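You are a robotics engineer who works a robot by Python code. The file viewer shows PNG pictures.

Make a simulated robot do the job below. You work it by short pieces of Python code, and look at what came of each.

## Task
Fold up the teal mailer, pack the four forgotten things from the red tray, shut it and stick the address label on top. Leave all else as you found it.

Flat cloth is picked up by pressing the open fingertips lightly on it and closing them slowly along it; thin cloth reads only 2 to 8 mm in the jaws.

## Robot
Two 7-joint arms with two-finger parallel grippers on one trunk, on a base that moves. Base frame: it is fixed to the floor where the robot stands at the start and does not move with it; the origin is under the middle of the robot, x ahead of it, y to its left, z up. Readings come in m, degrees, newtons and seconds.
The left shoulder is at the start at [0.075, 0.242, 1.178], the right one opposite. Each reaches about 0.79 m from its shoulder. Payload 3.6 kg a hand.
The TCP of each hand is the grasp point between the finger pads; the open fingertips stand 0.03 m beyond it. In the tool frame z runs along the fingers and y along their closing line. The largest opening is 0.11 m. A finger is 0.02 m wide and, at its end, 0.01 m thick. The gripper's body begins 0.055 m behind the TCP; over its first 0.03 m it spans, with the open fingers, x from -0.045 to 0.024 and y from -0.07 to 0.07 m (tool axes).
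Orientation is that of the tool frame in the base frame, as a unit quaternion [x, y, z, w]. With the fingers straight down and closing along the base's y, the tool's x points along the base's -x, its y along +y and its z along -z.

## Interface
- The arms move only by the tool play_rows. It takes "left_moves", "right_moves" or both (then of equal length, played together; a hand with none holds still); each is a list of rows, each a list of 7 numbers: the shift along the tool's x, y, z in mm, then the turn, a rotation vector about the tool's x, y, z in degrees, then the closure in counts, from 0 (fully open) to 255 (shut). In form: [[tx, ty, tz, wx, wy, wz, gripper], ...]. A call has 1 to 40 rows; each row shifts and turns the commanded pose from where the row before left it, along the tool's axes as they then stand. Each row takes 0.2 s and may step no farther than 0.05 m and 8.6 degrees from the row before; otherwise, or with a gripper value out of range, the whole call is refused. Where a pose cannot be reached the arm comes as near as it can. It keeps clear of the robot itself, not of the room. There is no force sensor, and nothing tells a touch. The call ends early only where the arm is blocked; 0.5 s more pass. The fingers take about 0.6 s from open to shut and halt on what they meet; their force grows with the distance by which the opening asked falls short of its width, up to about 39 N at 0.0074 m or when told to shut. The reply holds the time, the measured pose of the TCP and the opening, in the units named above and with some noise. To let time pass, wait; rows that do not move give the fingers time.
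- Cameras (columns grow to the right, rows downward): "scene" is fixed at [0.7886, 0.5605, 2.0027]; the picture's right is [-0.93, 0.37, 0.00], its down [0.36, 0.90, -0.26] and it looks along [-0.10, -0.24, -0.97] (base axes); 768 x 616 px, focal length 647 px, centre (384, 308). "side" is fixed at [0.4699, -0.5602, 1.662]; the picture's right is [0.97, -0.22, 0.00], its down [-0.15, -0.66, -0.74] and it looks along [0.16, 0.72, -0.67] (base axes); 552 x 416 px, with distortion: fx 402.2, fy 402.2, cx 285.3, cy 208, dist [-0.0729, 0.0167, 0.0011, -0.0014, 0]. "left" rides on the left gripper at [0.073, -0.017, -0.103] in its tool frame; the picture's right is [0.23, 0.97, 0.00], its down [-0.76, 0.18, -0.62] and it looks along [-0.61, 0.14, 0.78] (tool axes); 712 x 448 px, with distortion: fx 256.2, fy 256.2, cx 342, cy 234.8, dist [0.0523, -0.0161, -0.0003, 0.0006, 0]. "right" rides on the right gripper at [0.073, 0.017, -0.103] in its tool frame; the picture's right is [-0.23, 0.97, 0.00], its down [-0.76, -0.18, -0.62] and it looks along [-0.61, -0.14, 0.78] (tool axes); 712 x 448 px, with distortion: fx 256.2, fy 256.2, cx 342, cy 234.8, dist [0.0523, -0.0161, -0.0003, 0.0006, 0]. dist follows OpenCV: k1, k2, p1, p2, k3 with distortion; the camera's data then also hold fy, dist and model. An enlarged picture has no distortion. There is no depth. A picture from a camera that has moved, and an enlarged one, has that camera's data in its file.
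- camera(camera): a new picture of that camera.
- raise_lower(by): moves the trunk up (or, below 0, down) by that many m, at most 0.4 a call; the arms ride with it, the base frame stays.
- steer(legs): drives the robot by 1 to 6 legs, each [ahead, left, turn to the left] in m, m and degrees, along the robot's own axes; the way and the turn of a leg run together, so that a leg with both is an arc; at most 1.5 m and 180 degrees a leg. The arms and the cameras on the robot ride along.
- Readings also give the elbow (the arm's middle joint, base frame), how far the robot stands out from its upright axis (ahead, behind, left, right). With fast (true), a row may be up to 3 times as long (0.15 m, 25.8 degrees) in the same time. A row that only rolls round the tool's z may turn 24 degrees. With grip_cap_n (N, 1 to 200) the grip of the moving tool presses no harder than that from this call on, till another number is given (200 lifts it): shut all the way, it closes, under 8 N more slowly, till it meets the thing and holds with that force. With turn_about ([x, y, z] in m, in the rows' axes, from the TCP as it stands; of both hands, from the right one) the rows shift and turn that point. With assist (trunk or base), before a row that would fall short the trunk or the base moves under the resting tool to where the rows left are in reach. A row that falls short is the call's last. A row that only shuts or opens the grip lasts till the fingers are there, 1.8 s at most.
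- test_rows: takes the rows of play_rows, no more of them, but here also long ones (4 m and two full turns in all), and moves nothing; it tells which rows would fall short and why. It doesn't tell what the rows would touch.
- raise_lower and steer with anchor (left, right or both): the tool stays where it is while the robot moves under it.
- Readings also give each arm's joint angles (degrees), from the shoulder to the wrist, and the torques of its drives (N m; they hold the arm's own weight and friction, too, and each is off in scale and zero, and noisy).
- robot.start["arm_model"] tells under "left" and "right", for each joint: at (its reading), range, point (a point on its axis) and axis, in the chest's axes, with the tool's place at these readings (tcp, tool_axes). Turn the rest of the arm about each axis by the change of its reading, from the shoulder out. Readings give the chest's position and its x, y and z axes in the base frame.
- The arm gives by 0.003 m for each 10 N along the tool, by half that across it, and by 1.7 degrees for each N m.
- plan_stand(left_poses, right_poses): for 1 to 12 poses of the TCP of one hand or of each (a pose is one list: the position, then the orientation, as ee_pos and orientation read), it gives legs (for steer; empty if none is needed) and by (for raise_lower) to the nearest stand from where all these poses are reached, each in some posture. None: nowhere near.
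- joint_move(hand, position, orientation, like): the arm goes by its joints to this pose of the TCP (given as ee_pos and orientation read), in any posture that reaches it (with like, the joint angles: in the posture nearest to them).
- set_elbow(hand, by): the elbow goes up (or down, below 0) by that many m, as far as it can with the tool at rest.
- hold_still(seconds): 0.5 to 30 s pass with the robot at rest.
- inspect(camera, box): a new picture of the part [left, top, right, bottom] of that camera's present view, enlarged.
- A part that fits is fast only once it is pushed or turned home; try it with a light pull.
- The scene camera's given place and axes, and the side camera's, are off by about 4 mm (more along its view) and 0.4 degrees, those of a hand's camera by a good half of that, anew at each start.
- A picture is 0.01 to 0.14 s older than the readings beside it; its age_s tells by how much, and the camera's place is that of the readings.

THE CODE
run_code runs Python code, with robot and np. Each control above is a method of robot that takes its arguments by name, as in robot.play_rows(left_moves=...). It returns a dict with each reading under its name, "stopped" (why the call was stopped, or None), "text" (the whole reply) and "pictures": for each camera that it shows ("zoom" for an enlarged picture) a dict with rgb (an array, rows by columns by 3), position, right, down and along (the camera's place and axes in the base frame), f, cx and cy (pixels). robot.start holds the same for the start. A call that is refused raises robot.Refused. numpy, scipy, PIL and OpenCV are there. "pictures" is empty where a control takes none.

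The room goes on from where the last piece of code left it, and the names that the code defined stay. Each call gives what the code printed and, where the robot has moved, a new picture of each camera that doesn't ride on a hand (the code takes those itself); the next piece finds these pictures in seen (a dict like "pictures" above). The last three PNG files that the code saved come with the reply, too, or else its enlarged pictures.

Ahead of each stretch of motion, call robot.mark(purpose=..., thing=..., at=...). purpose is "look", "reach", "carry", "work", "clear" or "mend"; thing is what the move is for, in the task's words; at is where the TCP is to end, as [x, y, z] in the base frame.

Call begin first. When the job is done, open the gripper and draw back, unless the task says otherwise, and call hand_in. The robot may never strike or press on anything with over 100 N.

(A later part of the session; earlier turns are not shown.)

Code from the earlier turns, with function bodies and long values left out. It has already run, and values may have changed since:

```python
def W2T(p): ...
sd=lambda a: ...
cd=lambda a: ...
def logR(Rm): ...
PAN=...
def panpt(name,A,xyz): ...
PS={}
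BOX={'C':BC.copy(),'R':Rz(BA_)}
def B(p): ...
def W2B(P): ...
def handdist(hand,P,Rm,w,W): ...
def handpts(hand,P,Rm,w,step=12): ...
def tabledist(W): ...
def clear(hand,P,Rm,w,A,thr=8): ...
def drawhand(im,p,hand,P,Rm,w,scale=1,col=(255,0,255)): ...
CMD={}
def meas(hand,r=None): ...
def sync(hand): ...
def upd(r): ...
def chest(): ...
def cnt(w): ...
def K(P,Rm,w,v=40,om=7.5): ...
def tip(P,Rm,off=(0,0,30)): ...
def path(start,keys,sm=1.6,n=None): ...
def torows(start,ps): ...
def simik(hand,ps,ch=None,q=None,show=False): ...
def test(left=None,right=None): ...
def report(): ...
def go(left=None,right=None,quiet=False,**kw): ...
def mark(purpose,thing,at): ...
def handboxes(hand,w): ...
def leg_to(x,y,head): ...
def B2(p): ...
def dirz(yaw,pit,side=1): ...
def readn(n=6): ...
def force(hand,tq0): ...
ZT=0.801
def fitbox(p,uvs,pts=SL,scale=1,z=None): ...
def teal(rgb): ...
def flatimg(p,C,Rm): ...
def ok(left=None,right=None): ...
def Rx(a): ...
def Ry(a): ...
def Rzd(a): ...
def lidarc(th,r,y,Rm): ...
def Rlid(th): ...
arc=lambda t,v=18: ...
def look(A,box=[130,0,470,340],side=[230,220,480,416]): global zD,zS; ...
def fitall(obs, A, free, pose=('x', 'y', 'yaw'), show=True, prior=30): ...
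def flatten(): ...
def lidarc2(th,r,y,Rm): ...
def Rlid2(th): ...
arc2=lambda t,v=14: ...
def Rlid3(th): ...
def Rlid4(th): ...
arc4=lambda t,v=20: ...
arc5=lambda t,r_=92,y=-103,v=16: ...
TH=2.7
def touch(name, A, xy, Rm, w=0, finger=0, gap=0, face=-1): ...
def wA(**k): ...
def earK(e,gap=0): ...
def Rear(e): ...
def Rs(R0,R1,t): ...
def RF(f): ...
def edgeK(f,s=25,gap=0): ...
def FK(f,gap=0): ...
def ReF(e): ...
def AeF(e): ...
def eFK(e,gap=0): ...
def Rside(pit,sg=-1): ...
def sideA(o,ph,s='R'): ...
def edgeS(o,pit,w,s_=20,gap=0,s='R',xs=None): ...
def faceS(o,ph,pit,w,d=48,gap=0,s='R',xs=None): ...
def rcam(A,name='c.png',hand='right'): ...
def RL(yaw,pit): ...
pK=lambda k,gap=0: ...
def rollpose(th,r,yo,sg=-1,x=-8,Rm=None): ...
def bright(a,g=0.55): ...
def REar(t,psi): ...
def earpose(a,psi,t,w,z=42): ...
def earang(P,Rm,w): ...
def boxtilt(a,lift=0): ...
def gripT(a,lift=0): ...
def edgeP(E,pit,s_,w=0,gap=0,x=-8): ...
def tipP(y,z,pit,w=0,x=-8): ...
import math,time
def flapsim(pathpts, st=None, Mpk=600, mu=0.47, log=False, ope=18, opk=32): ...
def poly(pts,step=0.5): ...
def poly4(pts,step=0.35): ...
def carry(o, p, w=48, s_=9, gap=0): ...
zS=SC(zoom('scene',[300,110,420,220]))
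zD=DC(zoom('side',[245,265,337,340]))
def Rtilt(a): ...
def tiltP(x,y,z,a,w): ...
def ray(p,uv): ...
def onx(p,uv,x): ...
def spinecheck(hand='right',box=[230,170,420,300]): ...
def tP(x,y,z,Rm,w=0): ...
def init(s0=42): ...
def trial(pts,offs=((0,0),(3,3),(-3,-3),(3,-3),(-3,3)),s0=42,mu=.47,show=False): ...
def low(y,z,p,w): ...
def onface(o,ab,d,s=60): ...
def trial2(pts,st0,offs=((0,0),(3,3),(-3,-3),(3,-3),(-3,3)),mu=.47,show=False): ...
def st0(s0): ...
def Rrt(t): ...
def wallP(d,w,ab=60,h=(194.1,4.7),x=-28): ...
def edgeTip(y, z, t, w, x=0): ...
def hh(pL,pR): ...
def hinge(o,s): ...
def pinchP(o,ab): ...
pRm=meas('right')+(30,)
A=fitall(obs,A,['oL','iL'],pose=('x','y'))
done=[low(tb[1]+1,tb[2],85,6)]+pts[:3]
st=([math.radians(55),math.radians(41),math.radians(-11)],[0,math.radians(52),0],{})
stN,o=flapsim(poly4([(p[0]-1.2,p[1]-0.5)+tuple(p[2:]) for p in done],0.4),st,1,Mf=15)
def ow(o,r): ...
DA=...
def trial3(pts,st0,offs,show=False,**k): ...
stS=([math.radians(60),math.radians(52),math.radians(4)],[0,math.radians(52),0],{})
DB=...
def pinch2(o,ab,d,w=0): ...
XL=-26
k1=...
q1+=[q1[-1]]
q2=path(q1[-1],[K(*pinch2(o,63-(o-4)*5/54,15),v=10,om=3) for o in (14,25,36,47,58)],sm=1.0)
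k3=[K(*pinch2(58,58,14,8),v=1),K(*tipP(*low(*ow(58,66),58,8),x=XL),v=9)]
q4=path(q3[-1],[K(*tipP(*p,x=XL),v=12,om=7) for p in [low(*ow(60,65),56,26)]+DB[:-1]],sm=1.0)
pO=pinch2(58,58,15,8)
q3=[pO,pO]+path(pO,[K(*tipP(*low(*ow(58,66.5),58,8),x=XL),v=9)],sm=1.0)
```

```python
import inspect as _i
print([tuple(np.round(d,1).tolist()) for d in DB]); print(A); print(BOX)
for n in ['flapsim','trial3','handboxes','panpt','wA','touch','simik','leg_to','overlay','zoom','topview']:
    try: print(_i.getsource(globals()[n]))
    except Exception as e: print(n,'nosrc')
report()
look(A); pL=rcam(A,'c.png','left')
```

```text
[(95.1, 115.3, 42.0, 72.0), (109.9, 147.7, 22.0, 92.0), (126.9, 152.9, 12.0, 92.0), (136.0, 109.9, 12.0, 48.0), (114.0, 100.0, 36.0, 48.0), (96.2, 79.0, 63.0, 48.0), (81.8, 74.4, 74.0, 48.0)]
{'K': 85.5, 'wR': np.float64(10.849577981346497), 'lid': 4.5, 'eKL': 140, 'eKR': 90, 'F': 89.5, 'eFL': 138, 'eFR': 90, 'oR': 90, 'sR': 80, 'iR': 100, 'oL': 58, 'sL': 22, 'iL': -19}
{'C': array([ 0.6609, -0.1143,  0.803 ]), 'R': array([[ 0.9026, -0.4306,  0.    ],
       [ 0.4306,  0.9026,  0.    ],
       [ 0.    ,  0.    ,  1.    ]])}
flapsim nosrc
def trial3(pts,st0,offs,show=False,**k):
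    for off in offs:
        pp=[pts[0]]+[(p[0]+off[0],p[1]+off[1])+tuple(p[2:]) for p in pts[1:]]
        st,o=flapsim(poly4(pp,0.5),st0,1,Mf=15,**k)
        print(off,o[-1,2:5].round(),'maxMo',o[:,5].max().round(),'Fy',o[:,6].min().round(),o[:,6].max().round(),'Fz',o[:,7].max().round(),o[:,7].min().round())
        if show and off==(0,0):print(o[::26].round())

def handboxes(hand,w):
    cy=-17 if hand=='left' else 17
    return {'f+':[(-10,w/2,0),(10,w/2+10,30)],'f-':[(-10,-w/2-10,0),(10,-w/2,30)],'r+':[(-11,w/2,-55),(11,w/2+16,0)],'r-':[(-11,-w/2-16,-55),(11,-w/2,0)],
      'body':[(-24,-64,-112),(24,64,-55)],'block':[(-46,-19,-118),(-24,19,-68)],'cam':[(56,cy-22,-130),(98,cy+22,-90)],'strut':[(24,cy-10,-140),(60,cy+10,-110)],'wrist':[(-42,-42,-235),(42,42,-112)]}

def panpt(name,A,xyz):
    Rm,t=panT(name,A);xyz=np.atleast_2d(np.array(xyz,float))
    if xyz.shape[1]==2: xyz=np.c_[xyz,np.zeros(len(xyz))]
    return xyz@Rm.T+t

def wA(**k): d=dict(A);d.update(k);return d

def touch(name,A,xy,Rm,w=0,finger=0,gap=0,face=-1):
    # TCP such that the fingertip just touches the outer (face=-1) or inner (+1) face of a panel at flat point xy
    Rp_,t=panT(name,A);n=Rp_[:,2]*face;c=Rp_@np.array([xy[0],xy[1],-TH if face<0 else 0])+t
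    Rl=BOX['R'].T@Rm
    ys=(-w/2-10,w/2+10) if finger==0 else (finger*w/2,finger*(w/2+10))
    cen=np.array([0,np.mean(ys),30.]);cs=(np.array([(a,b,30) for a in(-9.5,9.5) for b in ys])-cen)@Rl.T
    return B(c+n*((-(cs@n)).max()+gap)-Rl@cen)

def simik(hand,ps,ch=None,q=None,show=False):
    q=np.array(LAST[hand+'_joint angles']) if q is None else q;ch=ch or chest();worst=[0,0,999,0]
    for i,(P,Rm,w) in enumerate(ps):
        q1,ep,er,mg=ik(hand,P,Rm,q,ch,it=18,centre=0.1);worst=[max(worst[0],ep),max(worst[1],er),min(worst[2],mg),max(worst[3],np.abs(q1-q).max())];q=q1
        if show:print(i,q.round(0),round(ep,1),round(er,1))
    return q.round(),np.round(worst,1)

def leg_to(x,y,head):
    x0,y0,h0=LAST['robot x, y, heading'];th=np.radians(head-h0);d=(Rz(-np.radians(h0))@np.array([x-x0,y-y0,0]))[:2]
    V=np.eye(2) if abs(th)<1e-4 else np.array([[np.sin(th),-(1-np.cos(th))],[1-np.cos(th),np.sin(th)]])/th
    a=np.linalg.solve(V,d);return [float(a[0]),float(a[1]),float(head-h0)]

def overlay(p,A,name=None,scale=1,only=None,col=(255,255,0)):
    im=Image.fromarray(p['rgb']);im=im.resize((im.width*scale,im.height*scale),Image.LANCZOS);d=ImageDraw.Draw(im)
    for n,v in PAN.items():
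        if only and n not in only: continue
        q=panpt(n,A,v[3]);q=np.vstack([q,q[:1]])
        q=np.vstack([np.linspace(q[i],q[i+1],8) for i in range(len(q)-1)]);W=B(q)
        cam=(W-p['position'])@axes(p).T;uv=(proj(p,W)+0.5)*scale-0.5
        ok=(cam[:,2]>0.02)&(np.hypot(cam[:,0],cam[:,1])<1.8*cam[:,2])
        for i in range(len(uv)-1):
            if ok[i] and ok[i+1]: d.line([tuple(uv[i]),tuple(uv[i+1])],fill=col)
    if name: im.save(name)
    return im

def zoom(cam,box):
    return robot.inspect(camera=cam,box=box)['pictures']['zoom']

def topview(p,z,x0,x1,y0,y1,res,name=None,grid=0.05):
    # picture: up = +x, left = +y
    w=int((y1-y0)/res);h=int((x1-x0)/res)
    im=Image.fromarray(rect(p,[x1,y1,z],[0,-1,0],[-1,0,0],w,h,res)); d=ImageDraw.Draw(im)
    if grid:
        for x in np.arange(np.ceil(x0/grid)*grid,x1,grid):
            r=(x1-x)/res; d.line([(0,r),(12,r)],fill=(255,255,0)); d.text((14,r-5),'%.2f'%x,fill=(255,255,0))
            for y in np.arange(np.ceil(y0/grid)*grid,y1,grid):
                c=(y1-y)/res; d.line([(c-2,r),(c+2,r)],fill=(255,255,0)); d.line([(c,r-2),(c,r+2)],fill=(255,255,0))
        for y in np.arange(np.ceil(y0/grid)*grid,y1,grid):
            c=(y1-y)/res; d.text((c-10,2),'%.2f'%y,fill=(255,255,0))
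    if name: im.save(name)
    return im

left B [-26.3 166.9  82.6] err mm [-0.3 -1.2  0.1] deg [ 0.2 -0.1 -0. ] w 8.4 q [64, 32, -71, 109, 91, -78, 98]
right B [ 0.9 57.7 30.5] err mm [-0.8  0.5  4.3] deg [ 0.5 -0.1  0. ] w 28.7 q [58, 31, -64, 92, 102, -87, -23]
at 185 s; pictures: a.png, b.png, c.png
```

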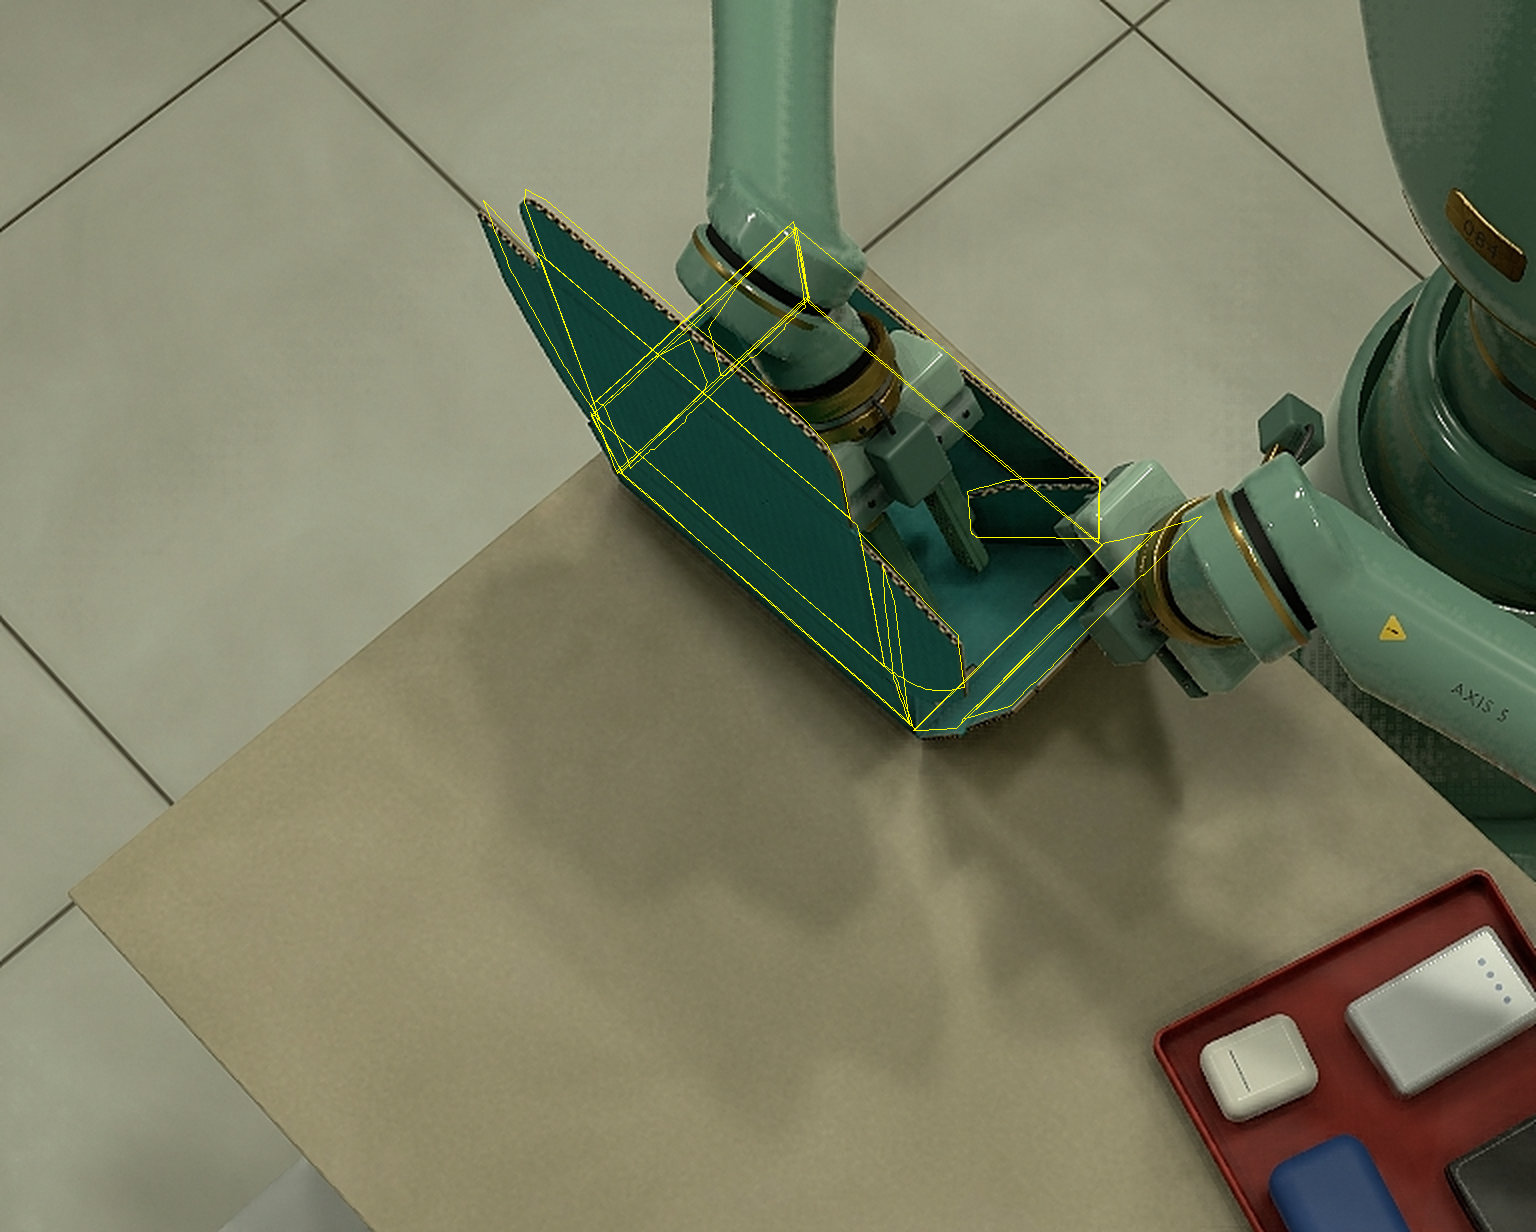

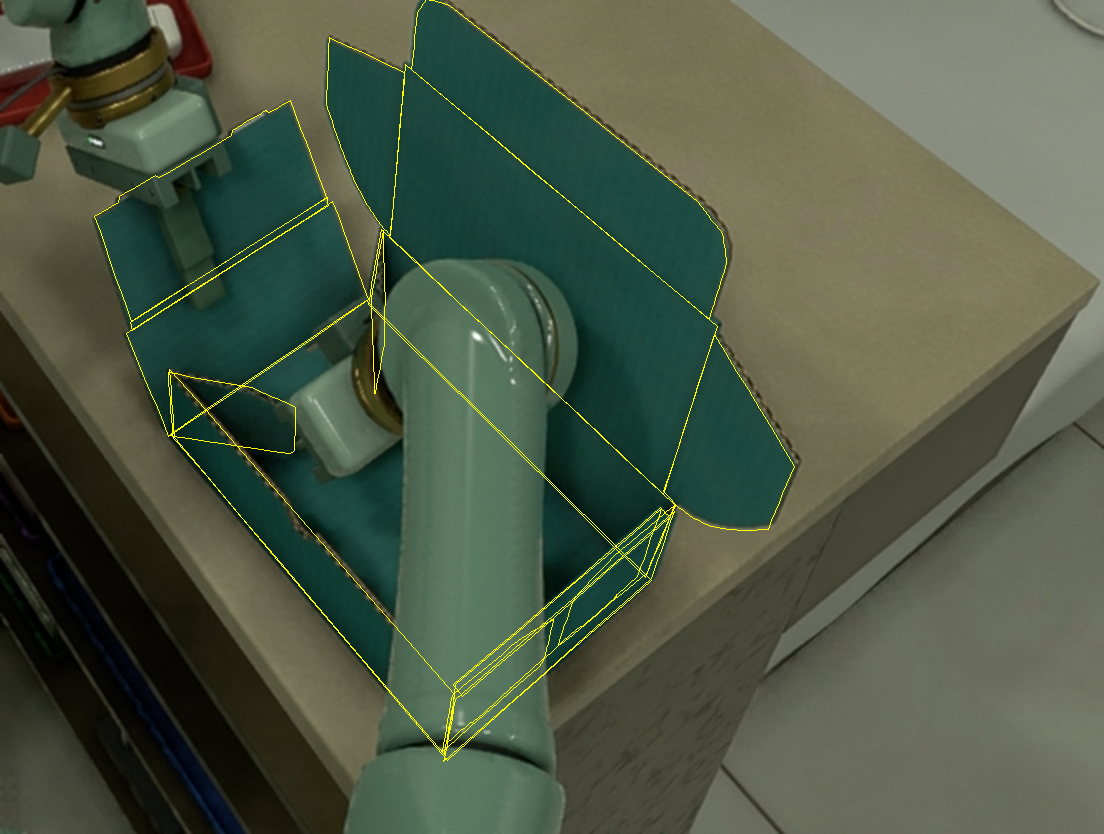

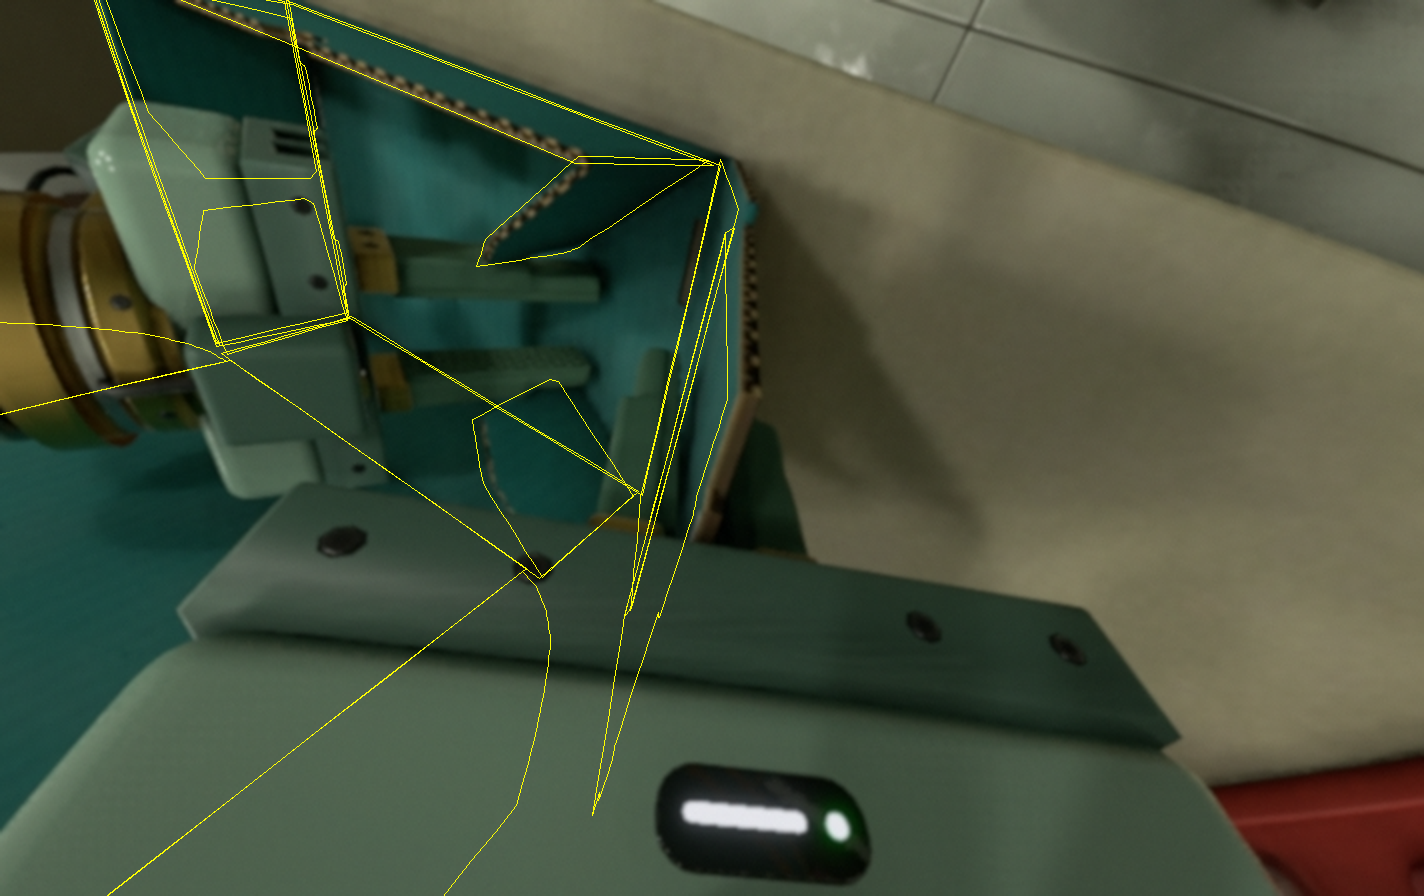

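```python
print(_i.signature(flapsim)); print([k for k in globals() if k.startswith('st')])
def cur4(hand='left'):
    P,Rm,w=CMD[hand];u=W2B(P+Rm@np.array([0,-(w/2+10),30])/1000);z=BOX['R'].T@Rm[:,2]
    return (u[1],u[2],np.degrees(np.arctan2(-z[2],-z[1])),w)
print(np.round(cur4(),1))
p0=low(*ow(60,65),56,26);print(np.round(p0,1))
def slow(start,pts,v=8,om=4,dw=14):
    ks=[];prev=start
    for P,Rm,w in pts:
        d=np.linalg.norm(P-prev[0])*1000;n=max(d/v,abs(w-prev[2])/dw,np.degrees(np.linalg.norm(logR(prev[1].T@Rm)))/om)
        ks.append(K(P,Rm,w,max(d/n,1e-3),max(om,1e-3)));prev=(P,Rm,w)
    return ks
pts=[tipP(*p,x=XL) for p in [p0]+DB[:3]]
L=path(CMD['left'],slow(CMD['left'],pts,9,5),sm=1.2)
print(ok(left=L))
for p in L: print(W2B(p[0]).round(),round(p[2]),hh(p,CMD['right']))
```

```text
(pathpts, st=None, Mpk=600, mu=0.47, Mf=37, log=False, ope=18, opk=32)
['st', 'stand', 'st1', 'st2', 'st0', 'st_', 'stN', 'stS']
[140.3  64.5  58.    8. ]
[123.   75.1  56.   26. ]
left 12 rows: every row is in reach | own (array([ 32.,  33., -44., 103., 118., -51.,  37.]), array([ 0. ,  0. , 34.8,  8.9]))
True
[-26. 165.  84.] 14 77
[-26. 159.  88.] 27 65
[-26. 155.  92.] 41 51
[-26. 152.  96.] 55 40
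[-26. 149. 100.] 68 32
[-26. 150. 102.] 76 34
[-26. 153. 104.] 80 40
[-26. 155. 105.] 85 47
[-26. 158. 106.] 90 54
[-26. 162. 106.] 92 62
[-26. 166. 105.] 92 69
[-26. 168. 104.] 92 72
at 185 s; pictures: scene, side
```

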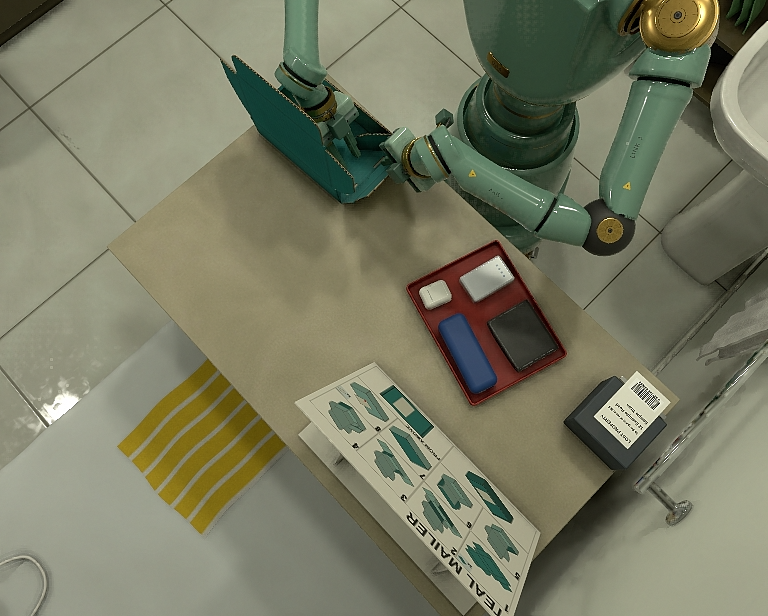

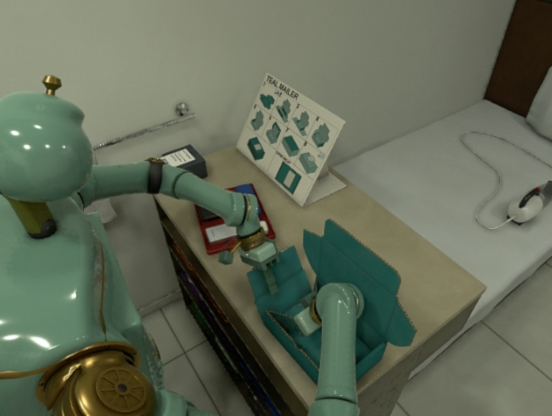

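```python
mark('work','left inner wall of the teal mailer',L[-1][0])
go(left=L+[L[-1]])
A=wA(oL=60,sL=55,iL=15)
look(A); pL=rcam(A,'c.png','left')
```

```text
t 187.6 rows 13
left B [-28.9 167.8 104.3] err mm [-2.9 -0.  -0.1] deg [ 0.  -0.1  0. ] w 91.7 q [34, 35, -47, 104, 119, -47, 35]
right B [ 0.9 57.7 30.5] err mm [-0.8  0.5  4.3] deg [ 0.4 -0.1 -0.2] w 28.7 q [58, 31, -64, 92, 102, -87, -23]
at 188 s; pictures: scene, side, a.png, b.png, c.png
```

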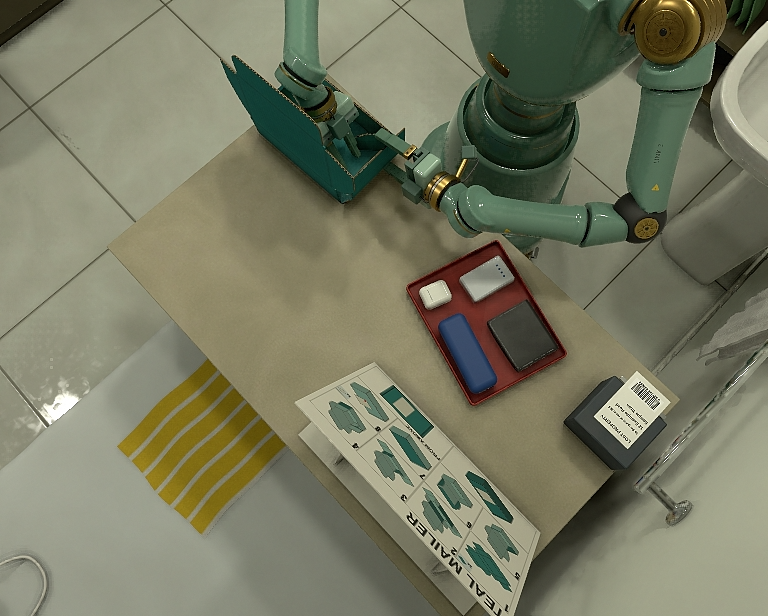

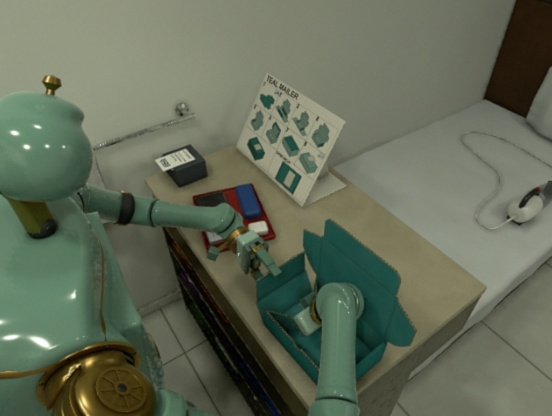

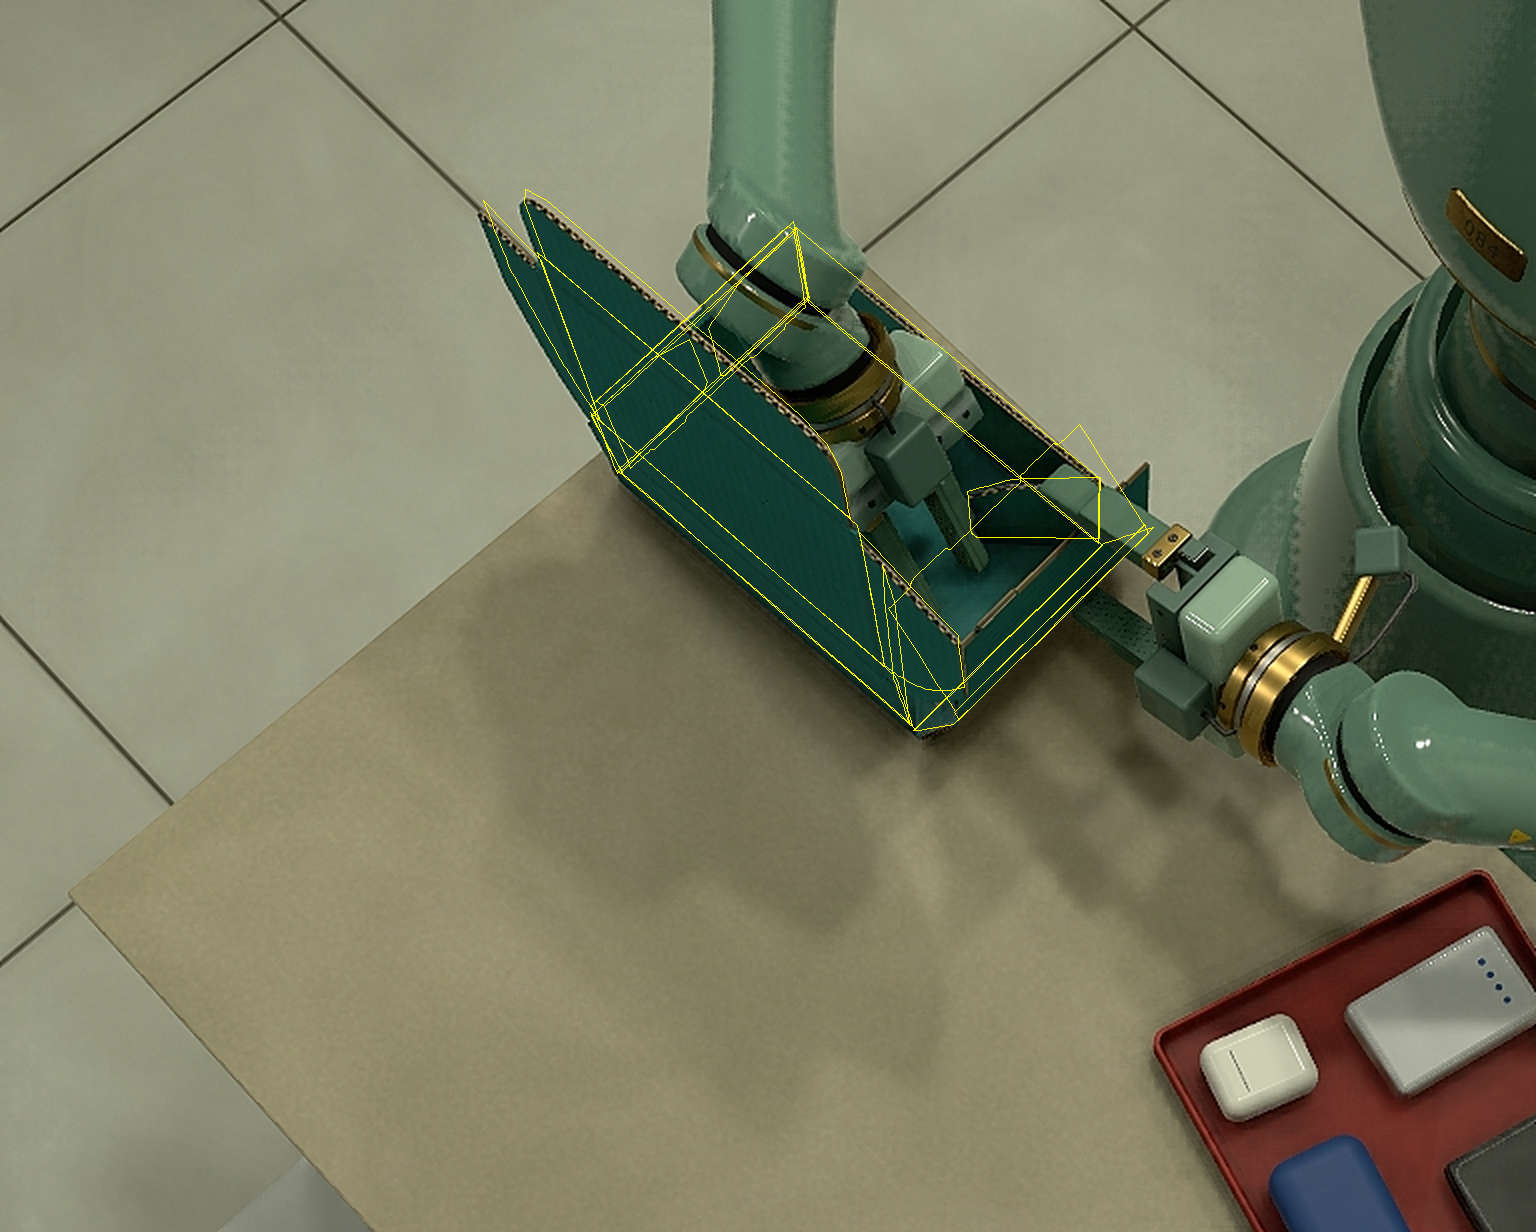

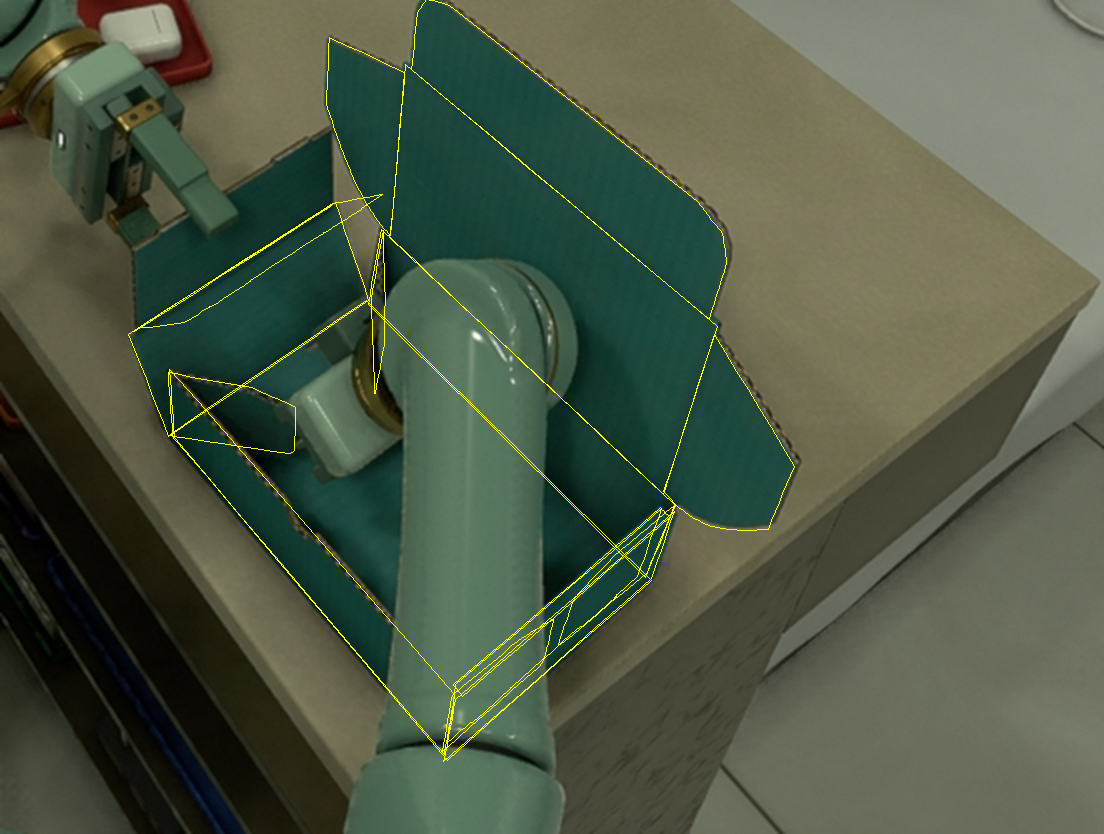

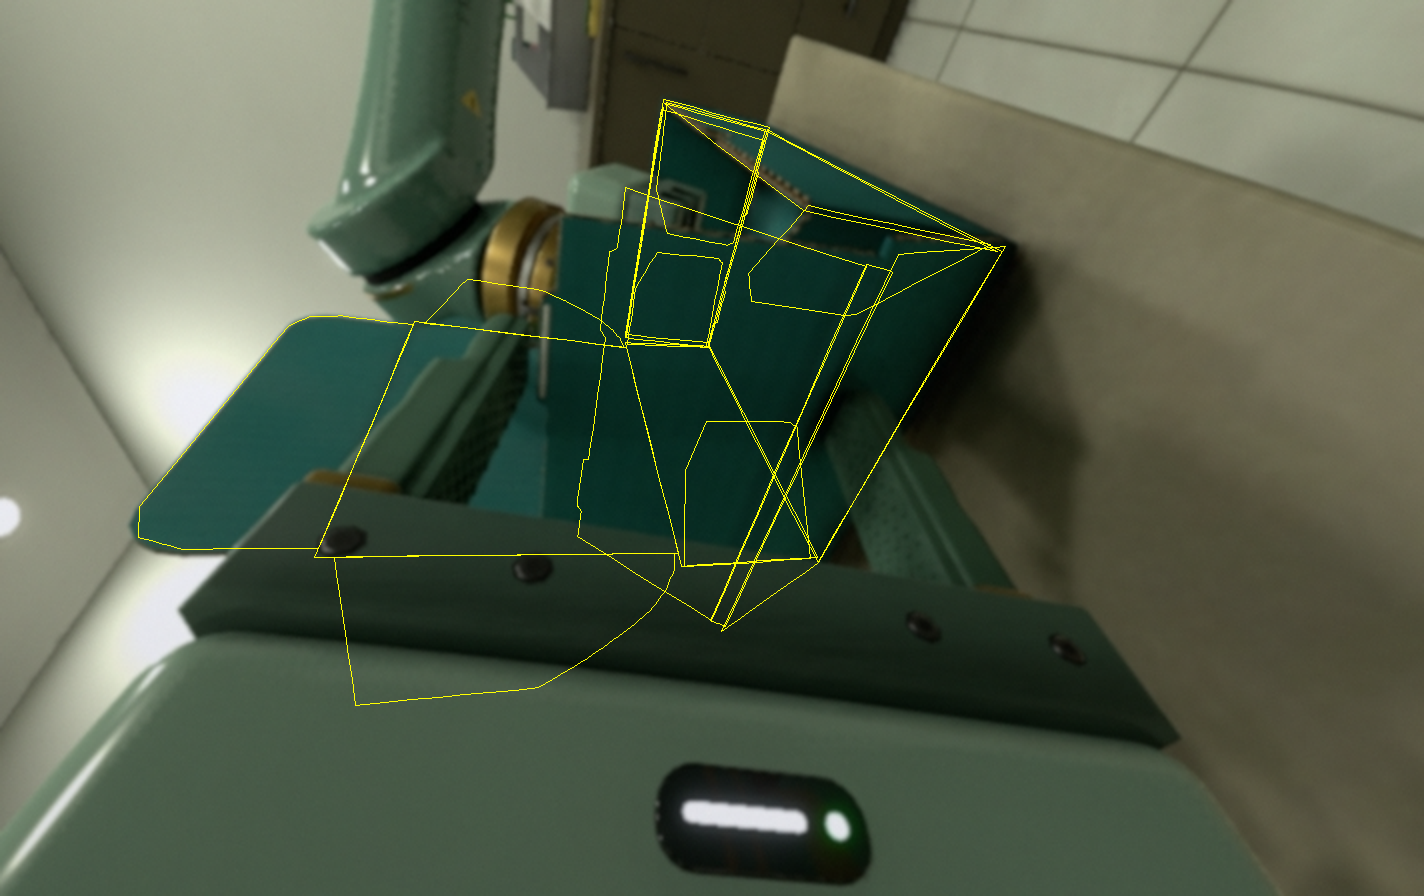

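```python
print(PAN['iL'][3]); 
obs=[(zD,2,'iL',(-76,265.5),(133,250)),(zD,2,'iL',(76,265.5),(331,128)),(zD,2,'oL',(-76.5,189.5),(130,332)),(zD,2,'oL',(76.5,189.5),(336,203)),(zS,2,'iL',(-76,265.5),(1147,463)),(pL,2,'iL',(-76,265.5),(563,217))]
A2=fitall(obs,wA(sL=35,iL=0),['oL','sL','iL'],pose=())
print(panpt('iL',A2,[(0,265.5),(0,196)]).round(1), panpt('oL',A2,[(0,189.5)]).round(1))
print(stN,stS)
print(np.round(cur4(),1))
st,o=flapsim(poly4([(140.3,64.5,58,8),p0]+DB[:3],0.5),stS,1,Mf=15);print(o[::25].round());print(o[-1].round(),st)
```

```text
[(-73.5, 196), (-71, 265.5), (-55, 265.5), (-53, 268), (-28, 268), (-26, 265.5), (26, 265.5), (28, 268), (53, 268), (55, 265.5), (71, 265.5), (73.5, 196)]
pose {} {'K': 85.5, 'wR': 10.8, 'lid': 4.5, 'eKL': 140.0, 'eKR': 90.0, 'F': 89.5, 'eFL': 138.0, 'eFR': 90.0, 'oR': 90.0, 'sR': 80.0, 'iR': 100.0, 'oL': 61.0, 'sL': 28.9, 'iL': -1.5} T [0.1121 0.1307 0.803 ] yaw 25.5 
res [[-9.0, 0.0], [5.0, -8.0], [2.0, 2.0], [-1.0, 1.0], [9.0, -7.0], [4.0, -15.0]]
[[  0.  153.7 137.7]
 [  0.  151.9  68.3]] [[  0.  152.   62.1]]
([np.float64(0.5267097812423337), np.float64(1.4233124510679191), np.float64(0.4742183459278716)], [0, 0.9075712110370514, 0], {('p', 3): np.float64(126.33873974507377)}) ([1.0471975511965976, 0.9075712110370514, 0.06981317007977318], [0, 0.9075712110370514, 0], {})
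[126.9 152.9  12.   92. ]
[[140.  65.  57.  49.   4. 239.  -5.  -2.  58.   8.]
 [129.  71.  59.  51.   5. 250.  -4.   1.  57.  20.]
 [120.  80.  59.  53.   6. 253.  -2.   3.  54.  31.]
 [113.  90.  59.  54.   6. 252.  -2.   3.  51.  43.]
 [105. 100.  59.  54.   6. 282.  -4.   1.  47.  55.]
 [ 98. 111.  62.  53.   2. 286.  -2.   5.  44.  67.]
 [ 98. 122.  68.  48.  -3. 284.  -2.   6.  38.  76.]
 [103. 133.  73.  42.  -8. 283.  -2.   9.  31.  83.]
 [108. 145.  83.  26. -14. 289.  -2.  30.  24.  90.]
 [119. 150.  61.  48.   0. 167.  -3.   0.  17.  92.]]
[127. 153.  61.  48.   0. 196.  -3.   2.  12.  92.] ([np.float64(1.066668760029341), np.float64(0.836819831385148), np.float64(0.002813545903797112)], [np.float64(0.4462785954500772), 0.9075712110370514, 0], {('p', 2): np.float64(60.567839125992094)})
at 188 s; pictures: none, as the robot has not moved
```

```python
A=A2
rd=np.radians
def mk(s,i,o=61): return ([rd(o),rd(s),rd(i)],[rd(25),rd(s),rd(i)],{})
c0=cur4()
def cand(o1=69,p1=0,w1=100,w2=74,r=61):
    return [c0,low(*ow(o1,r),p1,w1),low(*ow(o1,r),p1+2,w2),low(*ow(o1-3,r),18,w2-6),low(*ow(o1-5,r+1),38,54),carry(63,63,48,11)]
offs=[(0,0),(2.5,0),(-2.5,0),(0,2.5),(0,-2.5)]
for s,i in ((28,-1),(22,2),(33,0)):
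    print('start',s,i);trial3(cand(),mk(s,i),offs,show=(s==28))
```

```text
start 28 -1
(0, 0) [63. 71. 39.] maxMo 219.0 Fy -4.0 -2.0 Fz 3.0 -4.0
[[127. 153.  61.  28.  -1. 199.  -3.   1.  12.  92.]
 [137. 162.  65.  28.  -1. 210.  -4.   0.   4.  97.]
 [142. 159.  67.  28.  -1. 189.  -2.   2.   0.  94.]
 [140. 146.  67.  29.  -0. 189.  -2.   2.   2.  80.]
 [134. 136.  66.  34.   4. 184.  -2.   1.   7.  72.]
 [122. 130.  64.  41.  10. 179.  -2.   0.  17.  68.]
 [116. 119.  62.  48.  17. 171.  -2.  -1.  27.  62.]
 [109. 107.  62.  54.  23. 171.  -2.  -1.  36.  55.]
 [104.  95.  61.  62.  30. 167.  -2.  -2.  47.  52.]
 [ 98.  84.  62.  69.  37. 200.  -2.  -3.  59.  49.]]
(2.5, 0) [61. 26. -3.] maxMo 391.0 Fy -21.0 2.0 Fz 25.0 -28.0
(-2.5, 0) [65. 71. 38.] maxMo 226.0 Fy -4.0 -2.0 Fz 1.0 -4.0
(0, 2.5) [64. 69. 37.] maxMo 222.0 Fy -3.0 -2.0 Fz 3.0 -4.0
(0, -2.5) [62. 73. 41.] maxMo 216.0 Fy -12.0 -2.0 Fz 2.0 -14.0
start 22 2
(0, 0) [63. 20.  0.] maxMo 398.0 Fy -22.0 2.0 Fz 27.0 -32.0
(2.5, 0) [61. 22.  2.] maxMo 393.0 Fy -22.0 2.0 Fz 24.0 -30.0
(-2.5, 0) [65. 67. 43.] maxMo 226.0 Fy -4.0 -2.0 Fz 1.0 -4.0
(0, 2.5) [64. 22.  1.] maxMo 401.0 Fy -19.0 3.0 Fz 30.0 -31.0
(0, -2.5) [62. 52. 29.] maxMo 394.0 Fy -24.0 2.0 Fz 24.0 -31.0
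start 33 0
(0, 0) [63. 73. 37.] maxMo 219.0 Fy -4.0 -2.0 Fz 3.0 -4.0
(2.5, 0) [61. 73. 37.] maxMo 212.0 Fy -3.0 -2.0 Fz 3.0 -4.0
(-2.5, 0) [65. 73. 37.] maxMo 226.0 Fy -4.0 -2.0 Fz 1.0 -3.0
(0, 2.5) [64. 71. 35.] maxMo 222.0 Fy -3.0 -2.0 Fz 3.0 -4.0
(0, -2.5) [62. 75. 39.] maxMo 216.0 Fy -4.0 -2.0 Fz 2.0 -4.0
at 188 s; pictures: none, as the robot has not moved
```

```python
def cand(o1=74,p1=-2,w1=100,w2=74,r=61):
    return [c0,low(*ow(o1,r),p1,w1),low(*ow(o1-1,r),p1+3,w2),low(*ow(67,r),18,w2-6),low(*ow(64,r+1),38,54),carry(63,63,48,11)]
for s,i in ((28,-1),(22,2)):
    print('start',s,i);trial3(cand(),mk(s,i),offs,show=(s==28))
CD=cand()
pts=[tipP(*p,x=XL) for p in CD[1:]]
L=path(CMD['left'],slow(CMD['left'],pts,9,5),sm=1.0)
print(ok(left=L))
for p in L: 
    hp=handpts('left',*p);T_=np.array([W2T(q) for q in hp[::7]])
    print(W2B(p[0]).round(),round(p[2]),hh(p,CMD['right']),round(tabledist(hp)),'minz over tray',round(1000*(T_[T_[:,1]>0.46][:,2].min()-ZT)) if (T_[:,1]>0.46).any() else None)
for o_,ab in ((74,101),(70,115),(66,130),(64,150),(63,173)):
    A_=wA(oL=o_,sL=(ab-o_)*.7,iL=(ab-o_)*.3);d=handdist('right',*CMD['right'],B(panpt('iL',A_,PS['iL'])));print(o_,ab,{k:round(v) for k,v in d.items()})
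```

```text
start 28 -1
(0, 0) [63. 71. 39.] maxMo 236.0 Fy -4.0 -2.0 Fz 3.0 -4.0
[[127. 153.  61.  28.  -1. 199.  -3.   1.  12.  92.]
 [136. 163.  68.  28.  -1. 221.  -4.  -0.   3.  97.]
 [140. 162.  72.  28.  -1. 205.  -3.   2.  -1.  94.]
 [138. 149.  71.  28.  -1. 203.  -3.   2.   0.  81.]
 [132. 138.  69.  30.   1. 195.  -3.   1.   6.  72.]
 [122. 130.  66.  40.   9. 183.  -2.   0.  16.  69.]
 [115. 119.  63.  48.  16. 173.  -2.  -0.  26.  62.]
 [110. 108.  62.  54.  23. 171.  -2.  -1.  36.  56.]
 [104.  96.  61.  62.  30. 167.  -2.  -2.  47.  52.]
 [ 99.  84.  62.  69.  36. 200.  -2.  -3.  58.  49.]]
(2.5, 0) [61. 71. 39.] maxMo 229.0 Fy -4.0 -1.0 Fz 3.0 -4.0
(-2.5, 0) [65. 71. 38.] maxMo 244.0 Fy -4.0 -2.0 Fz 3.0 -4.0
(0, 2.5) [64. 69. 37.] maxMo 238.0 Fy -4.0 -2.0 Fz 3.0 -4.0
(0, -2.5) [62. 73. 41.] maxMo 233.0 Fy -5.0 -2.0 Fz 1.0 -4.0
start 22 2
(0, 0) [63. 67. 44.] maxMo 236.0 Fy -4.0 -2.0 Fz 3.0 -4.0
(2.5, 0) [61. 67. 44.] maxMo 229.0 Fy -4.0 -1.0 Fz 3.0 -4.0
(-2.5, 0) [65. 67. 43.] maxMo 244.0 Fy -4.0 -2.0 Fz 3.0 -4.0
(0, 2.5) [64. 65. 42.] maxMo 238.0 Fy -4.0 -2.0 Fz 3.0 -4.0
(0, -2.5) [62. 69. 45.] maxMo 233.0 Fy -5.0 -2.0 Fz 1.0 -4.0
left 19 rows: every row is in reach | own (array([ 61.,  23., -65., 105.,  92., -93., 105.]), array([ 0. ,  0. , 33.2,  7.1]))
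True
[-26. 168. 105.] 93 75 45 minz over tray 93
[-26. 169. 106.] 96 76 44 minz over tray 81
[-26. 169. 106.] 99 72 43 minz over tray 67
[-26. 169. 104.] 93 71 39 minz over tray 59
[-26. 168.  98.] 80 72 36 minz over tray 59
[-26. 167.  95.] 73 72 37 minz over tray 67
[-26. 165.  96.] 71 67 43 minz over tray 82
[-26. 164.  96.] 70 63 48 minz over tray 97
[-26. 162.  97.] 68 58 48 minz over tray 112
[-26. 161.  96.] 65 53 47 minz over tray 126
[-26. 159.  96.] 61 48 48 minz over tray 146
[-26. 157.  95.] 58 45 48 minz over tray 161
[-26. 155.  94.] 55 43 48 minz over tray 182
[-26. 152.  94.] 53 40 48 minz over tray 204
[-26. 150.  93.] 52 39 48 minz over tray 228
[-26. 147.  92.] 51 39 49 minz over tray None
[-26. 144.  91.] 50 39 49 minz over tray None
[-26. 141.  91.] 49 40 50 minz over tray None
[-26. 140.  90.] 48 39 50 minz over tray None
74 101 {'f+': 83, 'f-': 83, 'r+': 82, 'r-': 82, 'body': 80, 'block': 63, 'cam': 167, 'strut': 142, 'wrist': 81}
70 115 {'f+': 85, 'f-': 85, 'r+': 84, 'r-': 84, 'body': 74, 'block': 53, 'cam': 156, 'strut': 128, 'wrist': 69}
66 130 {'f+': 85, 'f-': 85, 'r+': 73, 'r-': 73, 'body': 58, 'block': 37, 'cam': 140, 'strut': 114, 'wrist': 60}
64 150 {'f+': 72, 'f-': 72, 'r+': 48, 'r-': 48, 'body': 35, 'block': 19, 'cam': 120, 'strut': 99, 'wrist': 58}
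63 173 {'f+': 45, 'f-': 45, 'r+': 27, 'r-': 27, 'body': 24, 'block': 34, 'cam': 109, 'strut': 97, 'wrist': 77}
at 188 s; pictures: scene, side
```

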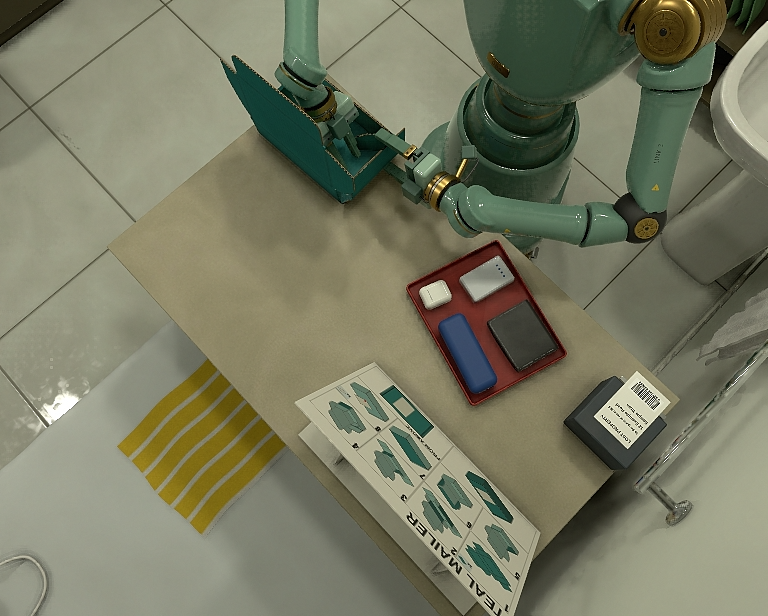

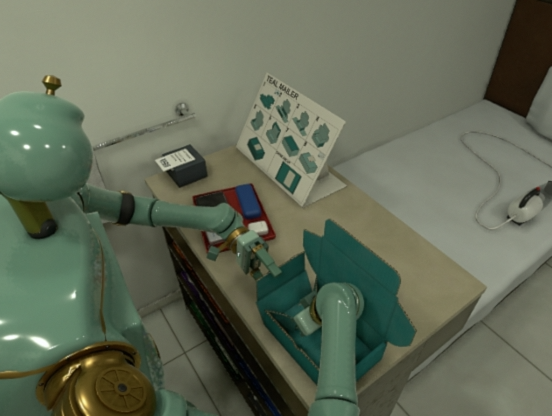

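```python
L=path(CMD['left'],slow(CMD['left'],pts[:1],7,4),sm=1.0)
if ok(left=L):
    mark('work','left inner wall of the teal mailer',pts[-1][0])
    go(left=L)
    A=wA(oL=72)
    look(A); pL=rcam(A,'c.png','left')
```

```text
left 5 rows: every row is in reach | own (array([ 22.,  23., -30.,  97., 131., -62.,  23.]), array([ 0. ,  0. , 33.4,  4. ]))
t 189.4 rows 5
left B [-27.  168.7 106.6] err mm [-1.  -0.4 -0.2] deg [ 0.1 -0.2  0.2] w 99.9 q [25, 28, -37, 97, 136, -55, 17]
right B [ 0.9 57.7 30.5] err mm [-0.8  0.5  4.3] deg [ 0.4 -0.1 -0.2] w 28.7 q [58, 31, -64, 92, 102, -87, -23]
at 189 s; pictures: scene, side, a.png, b.png, c.png
```

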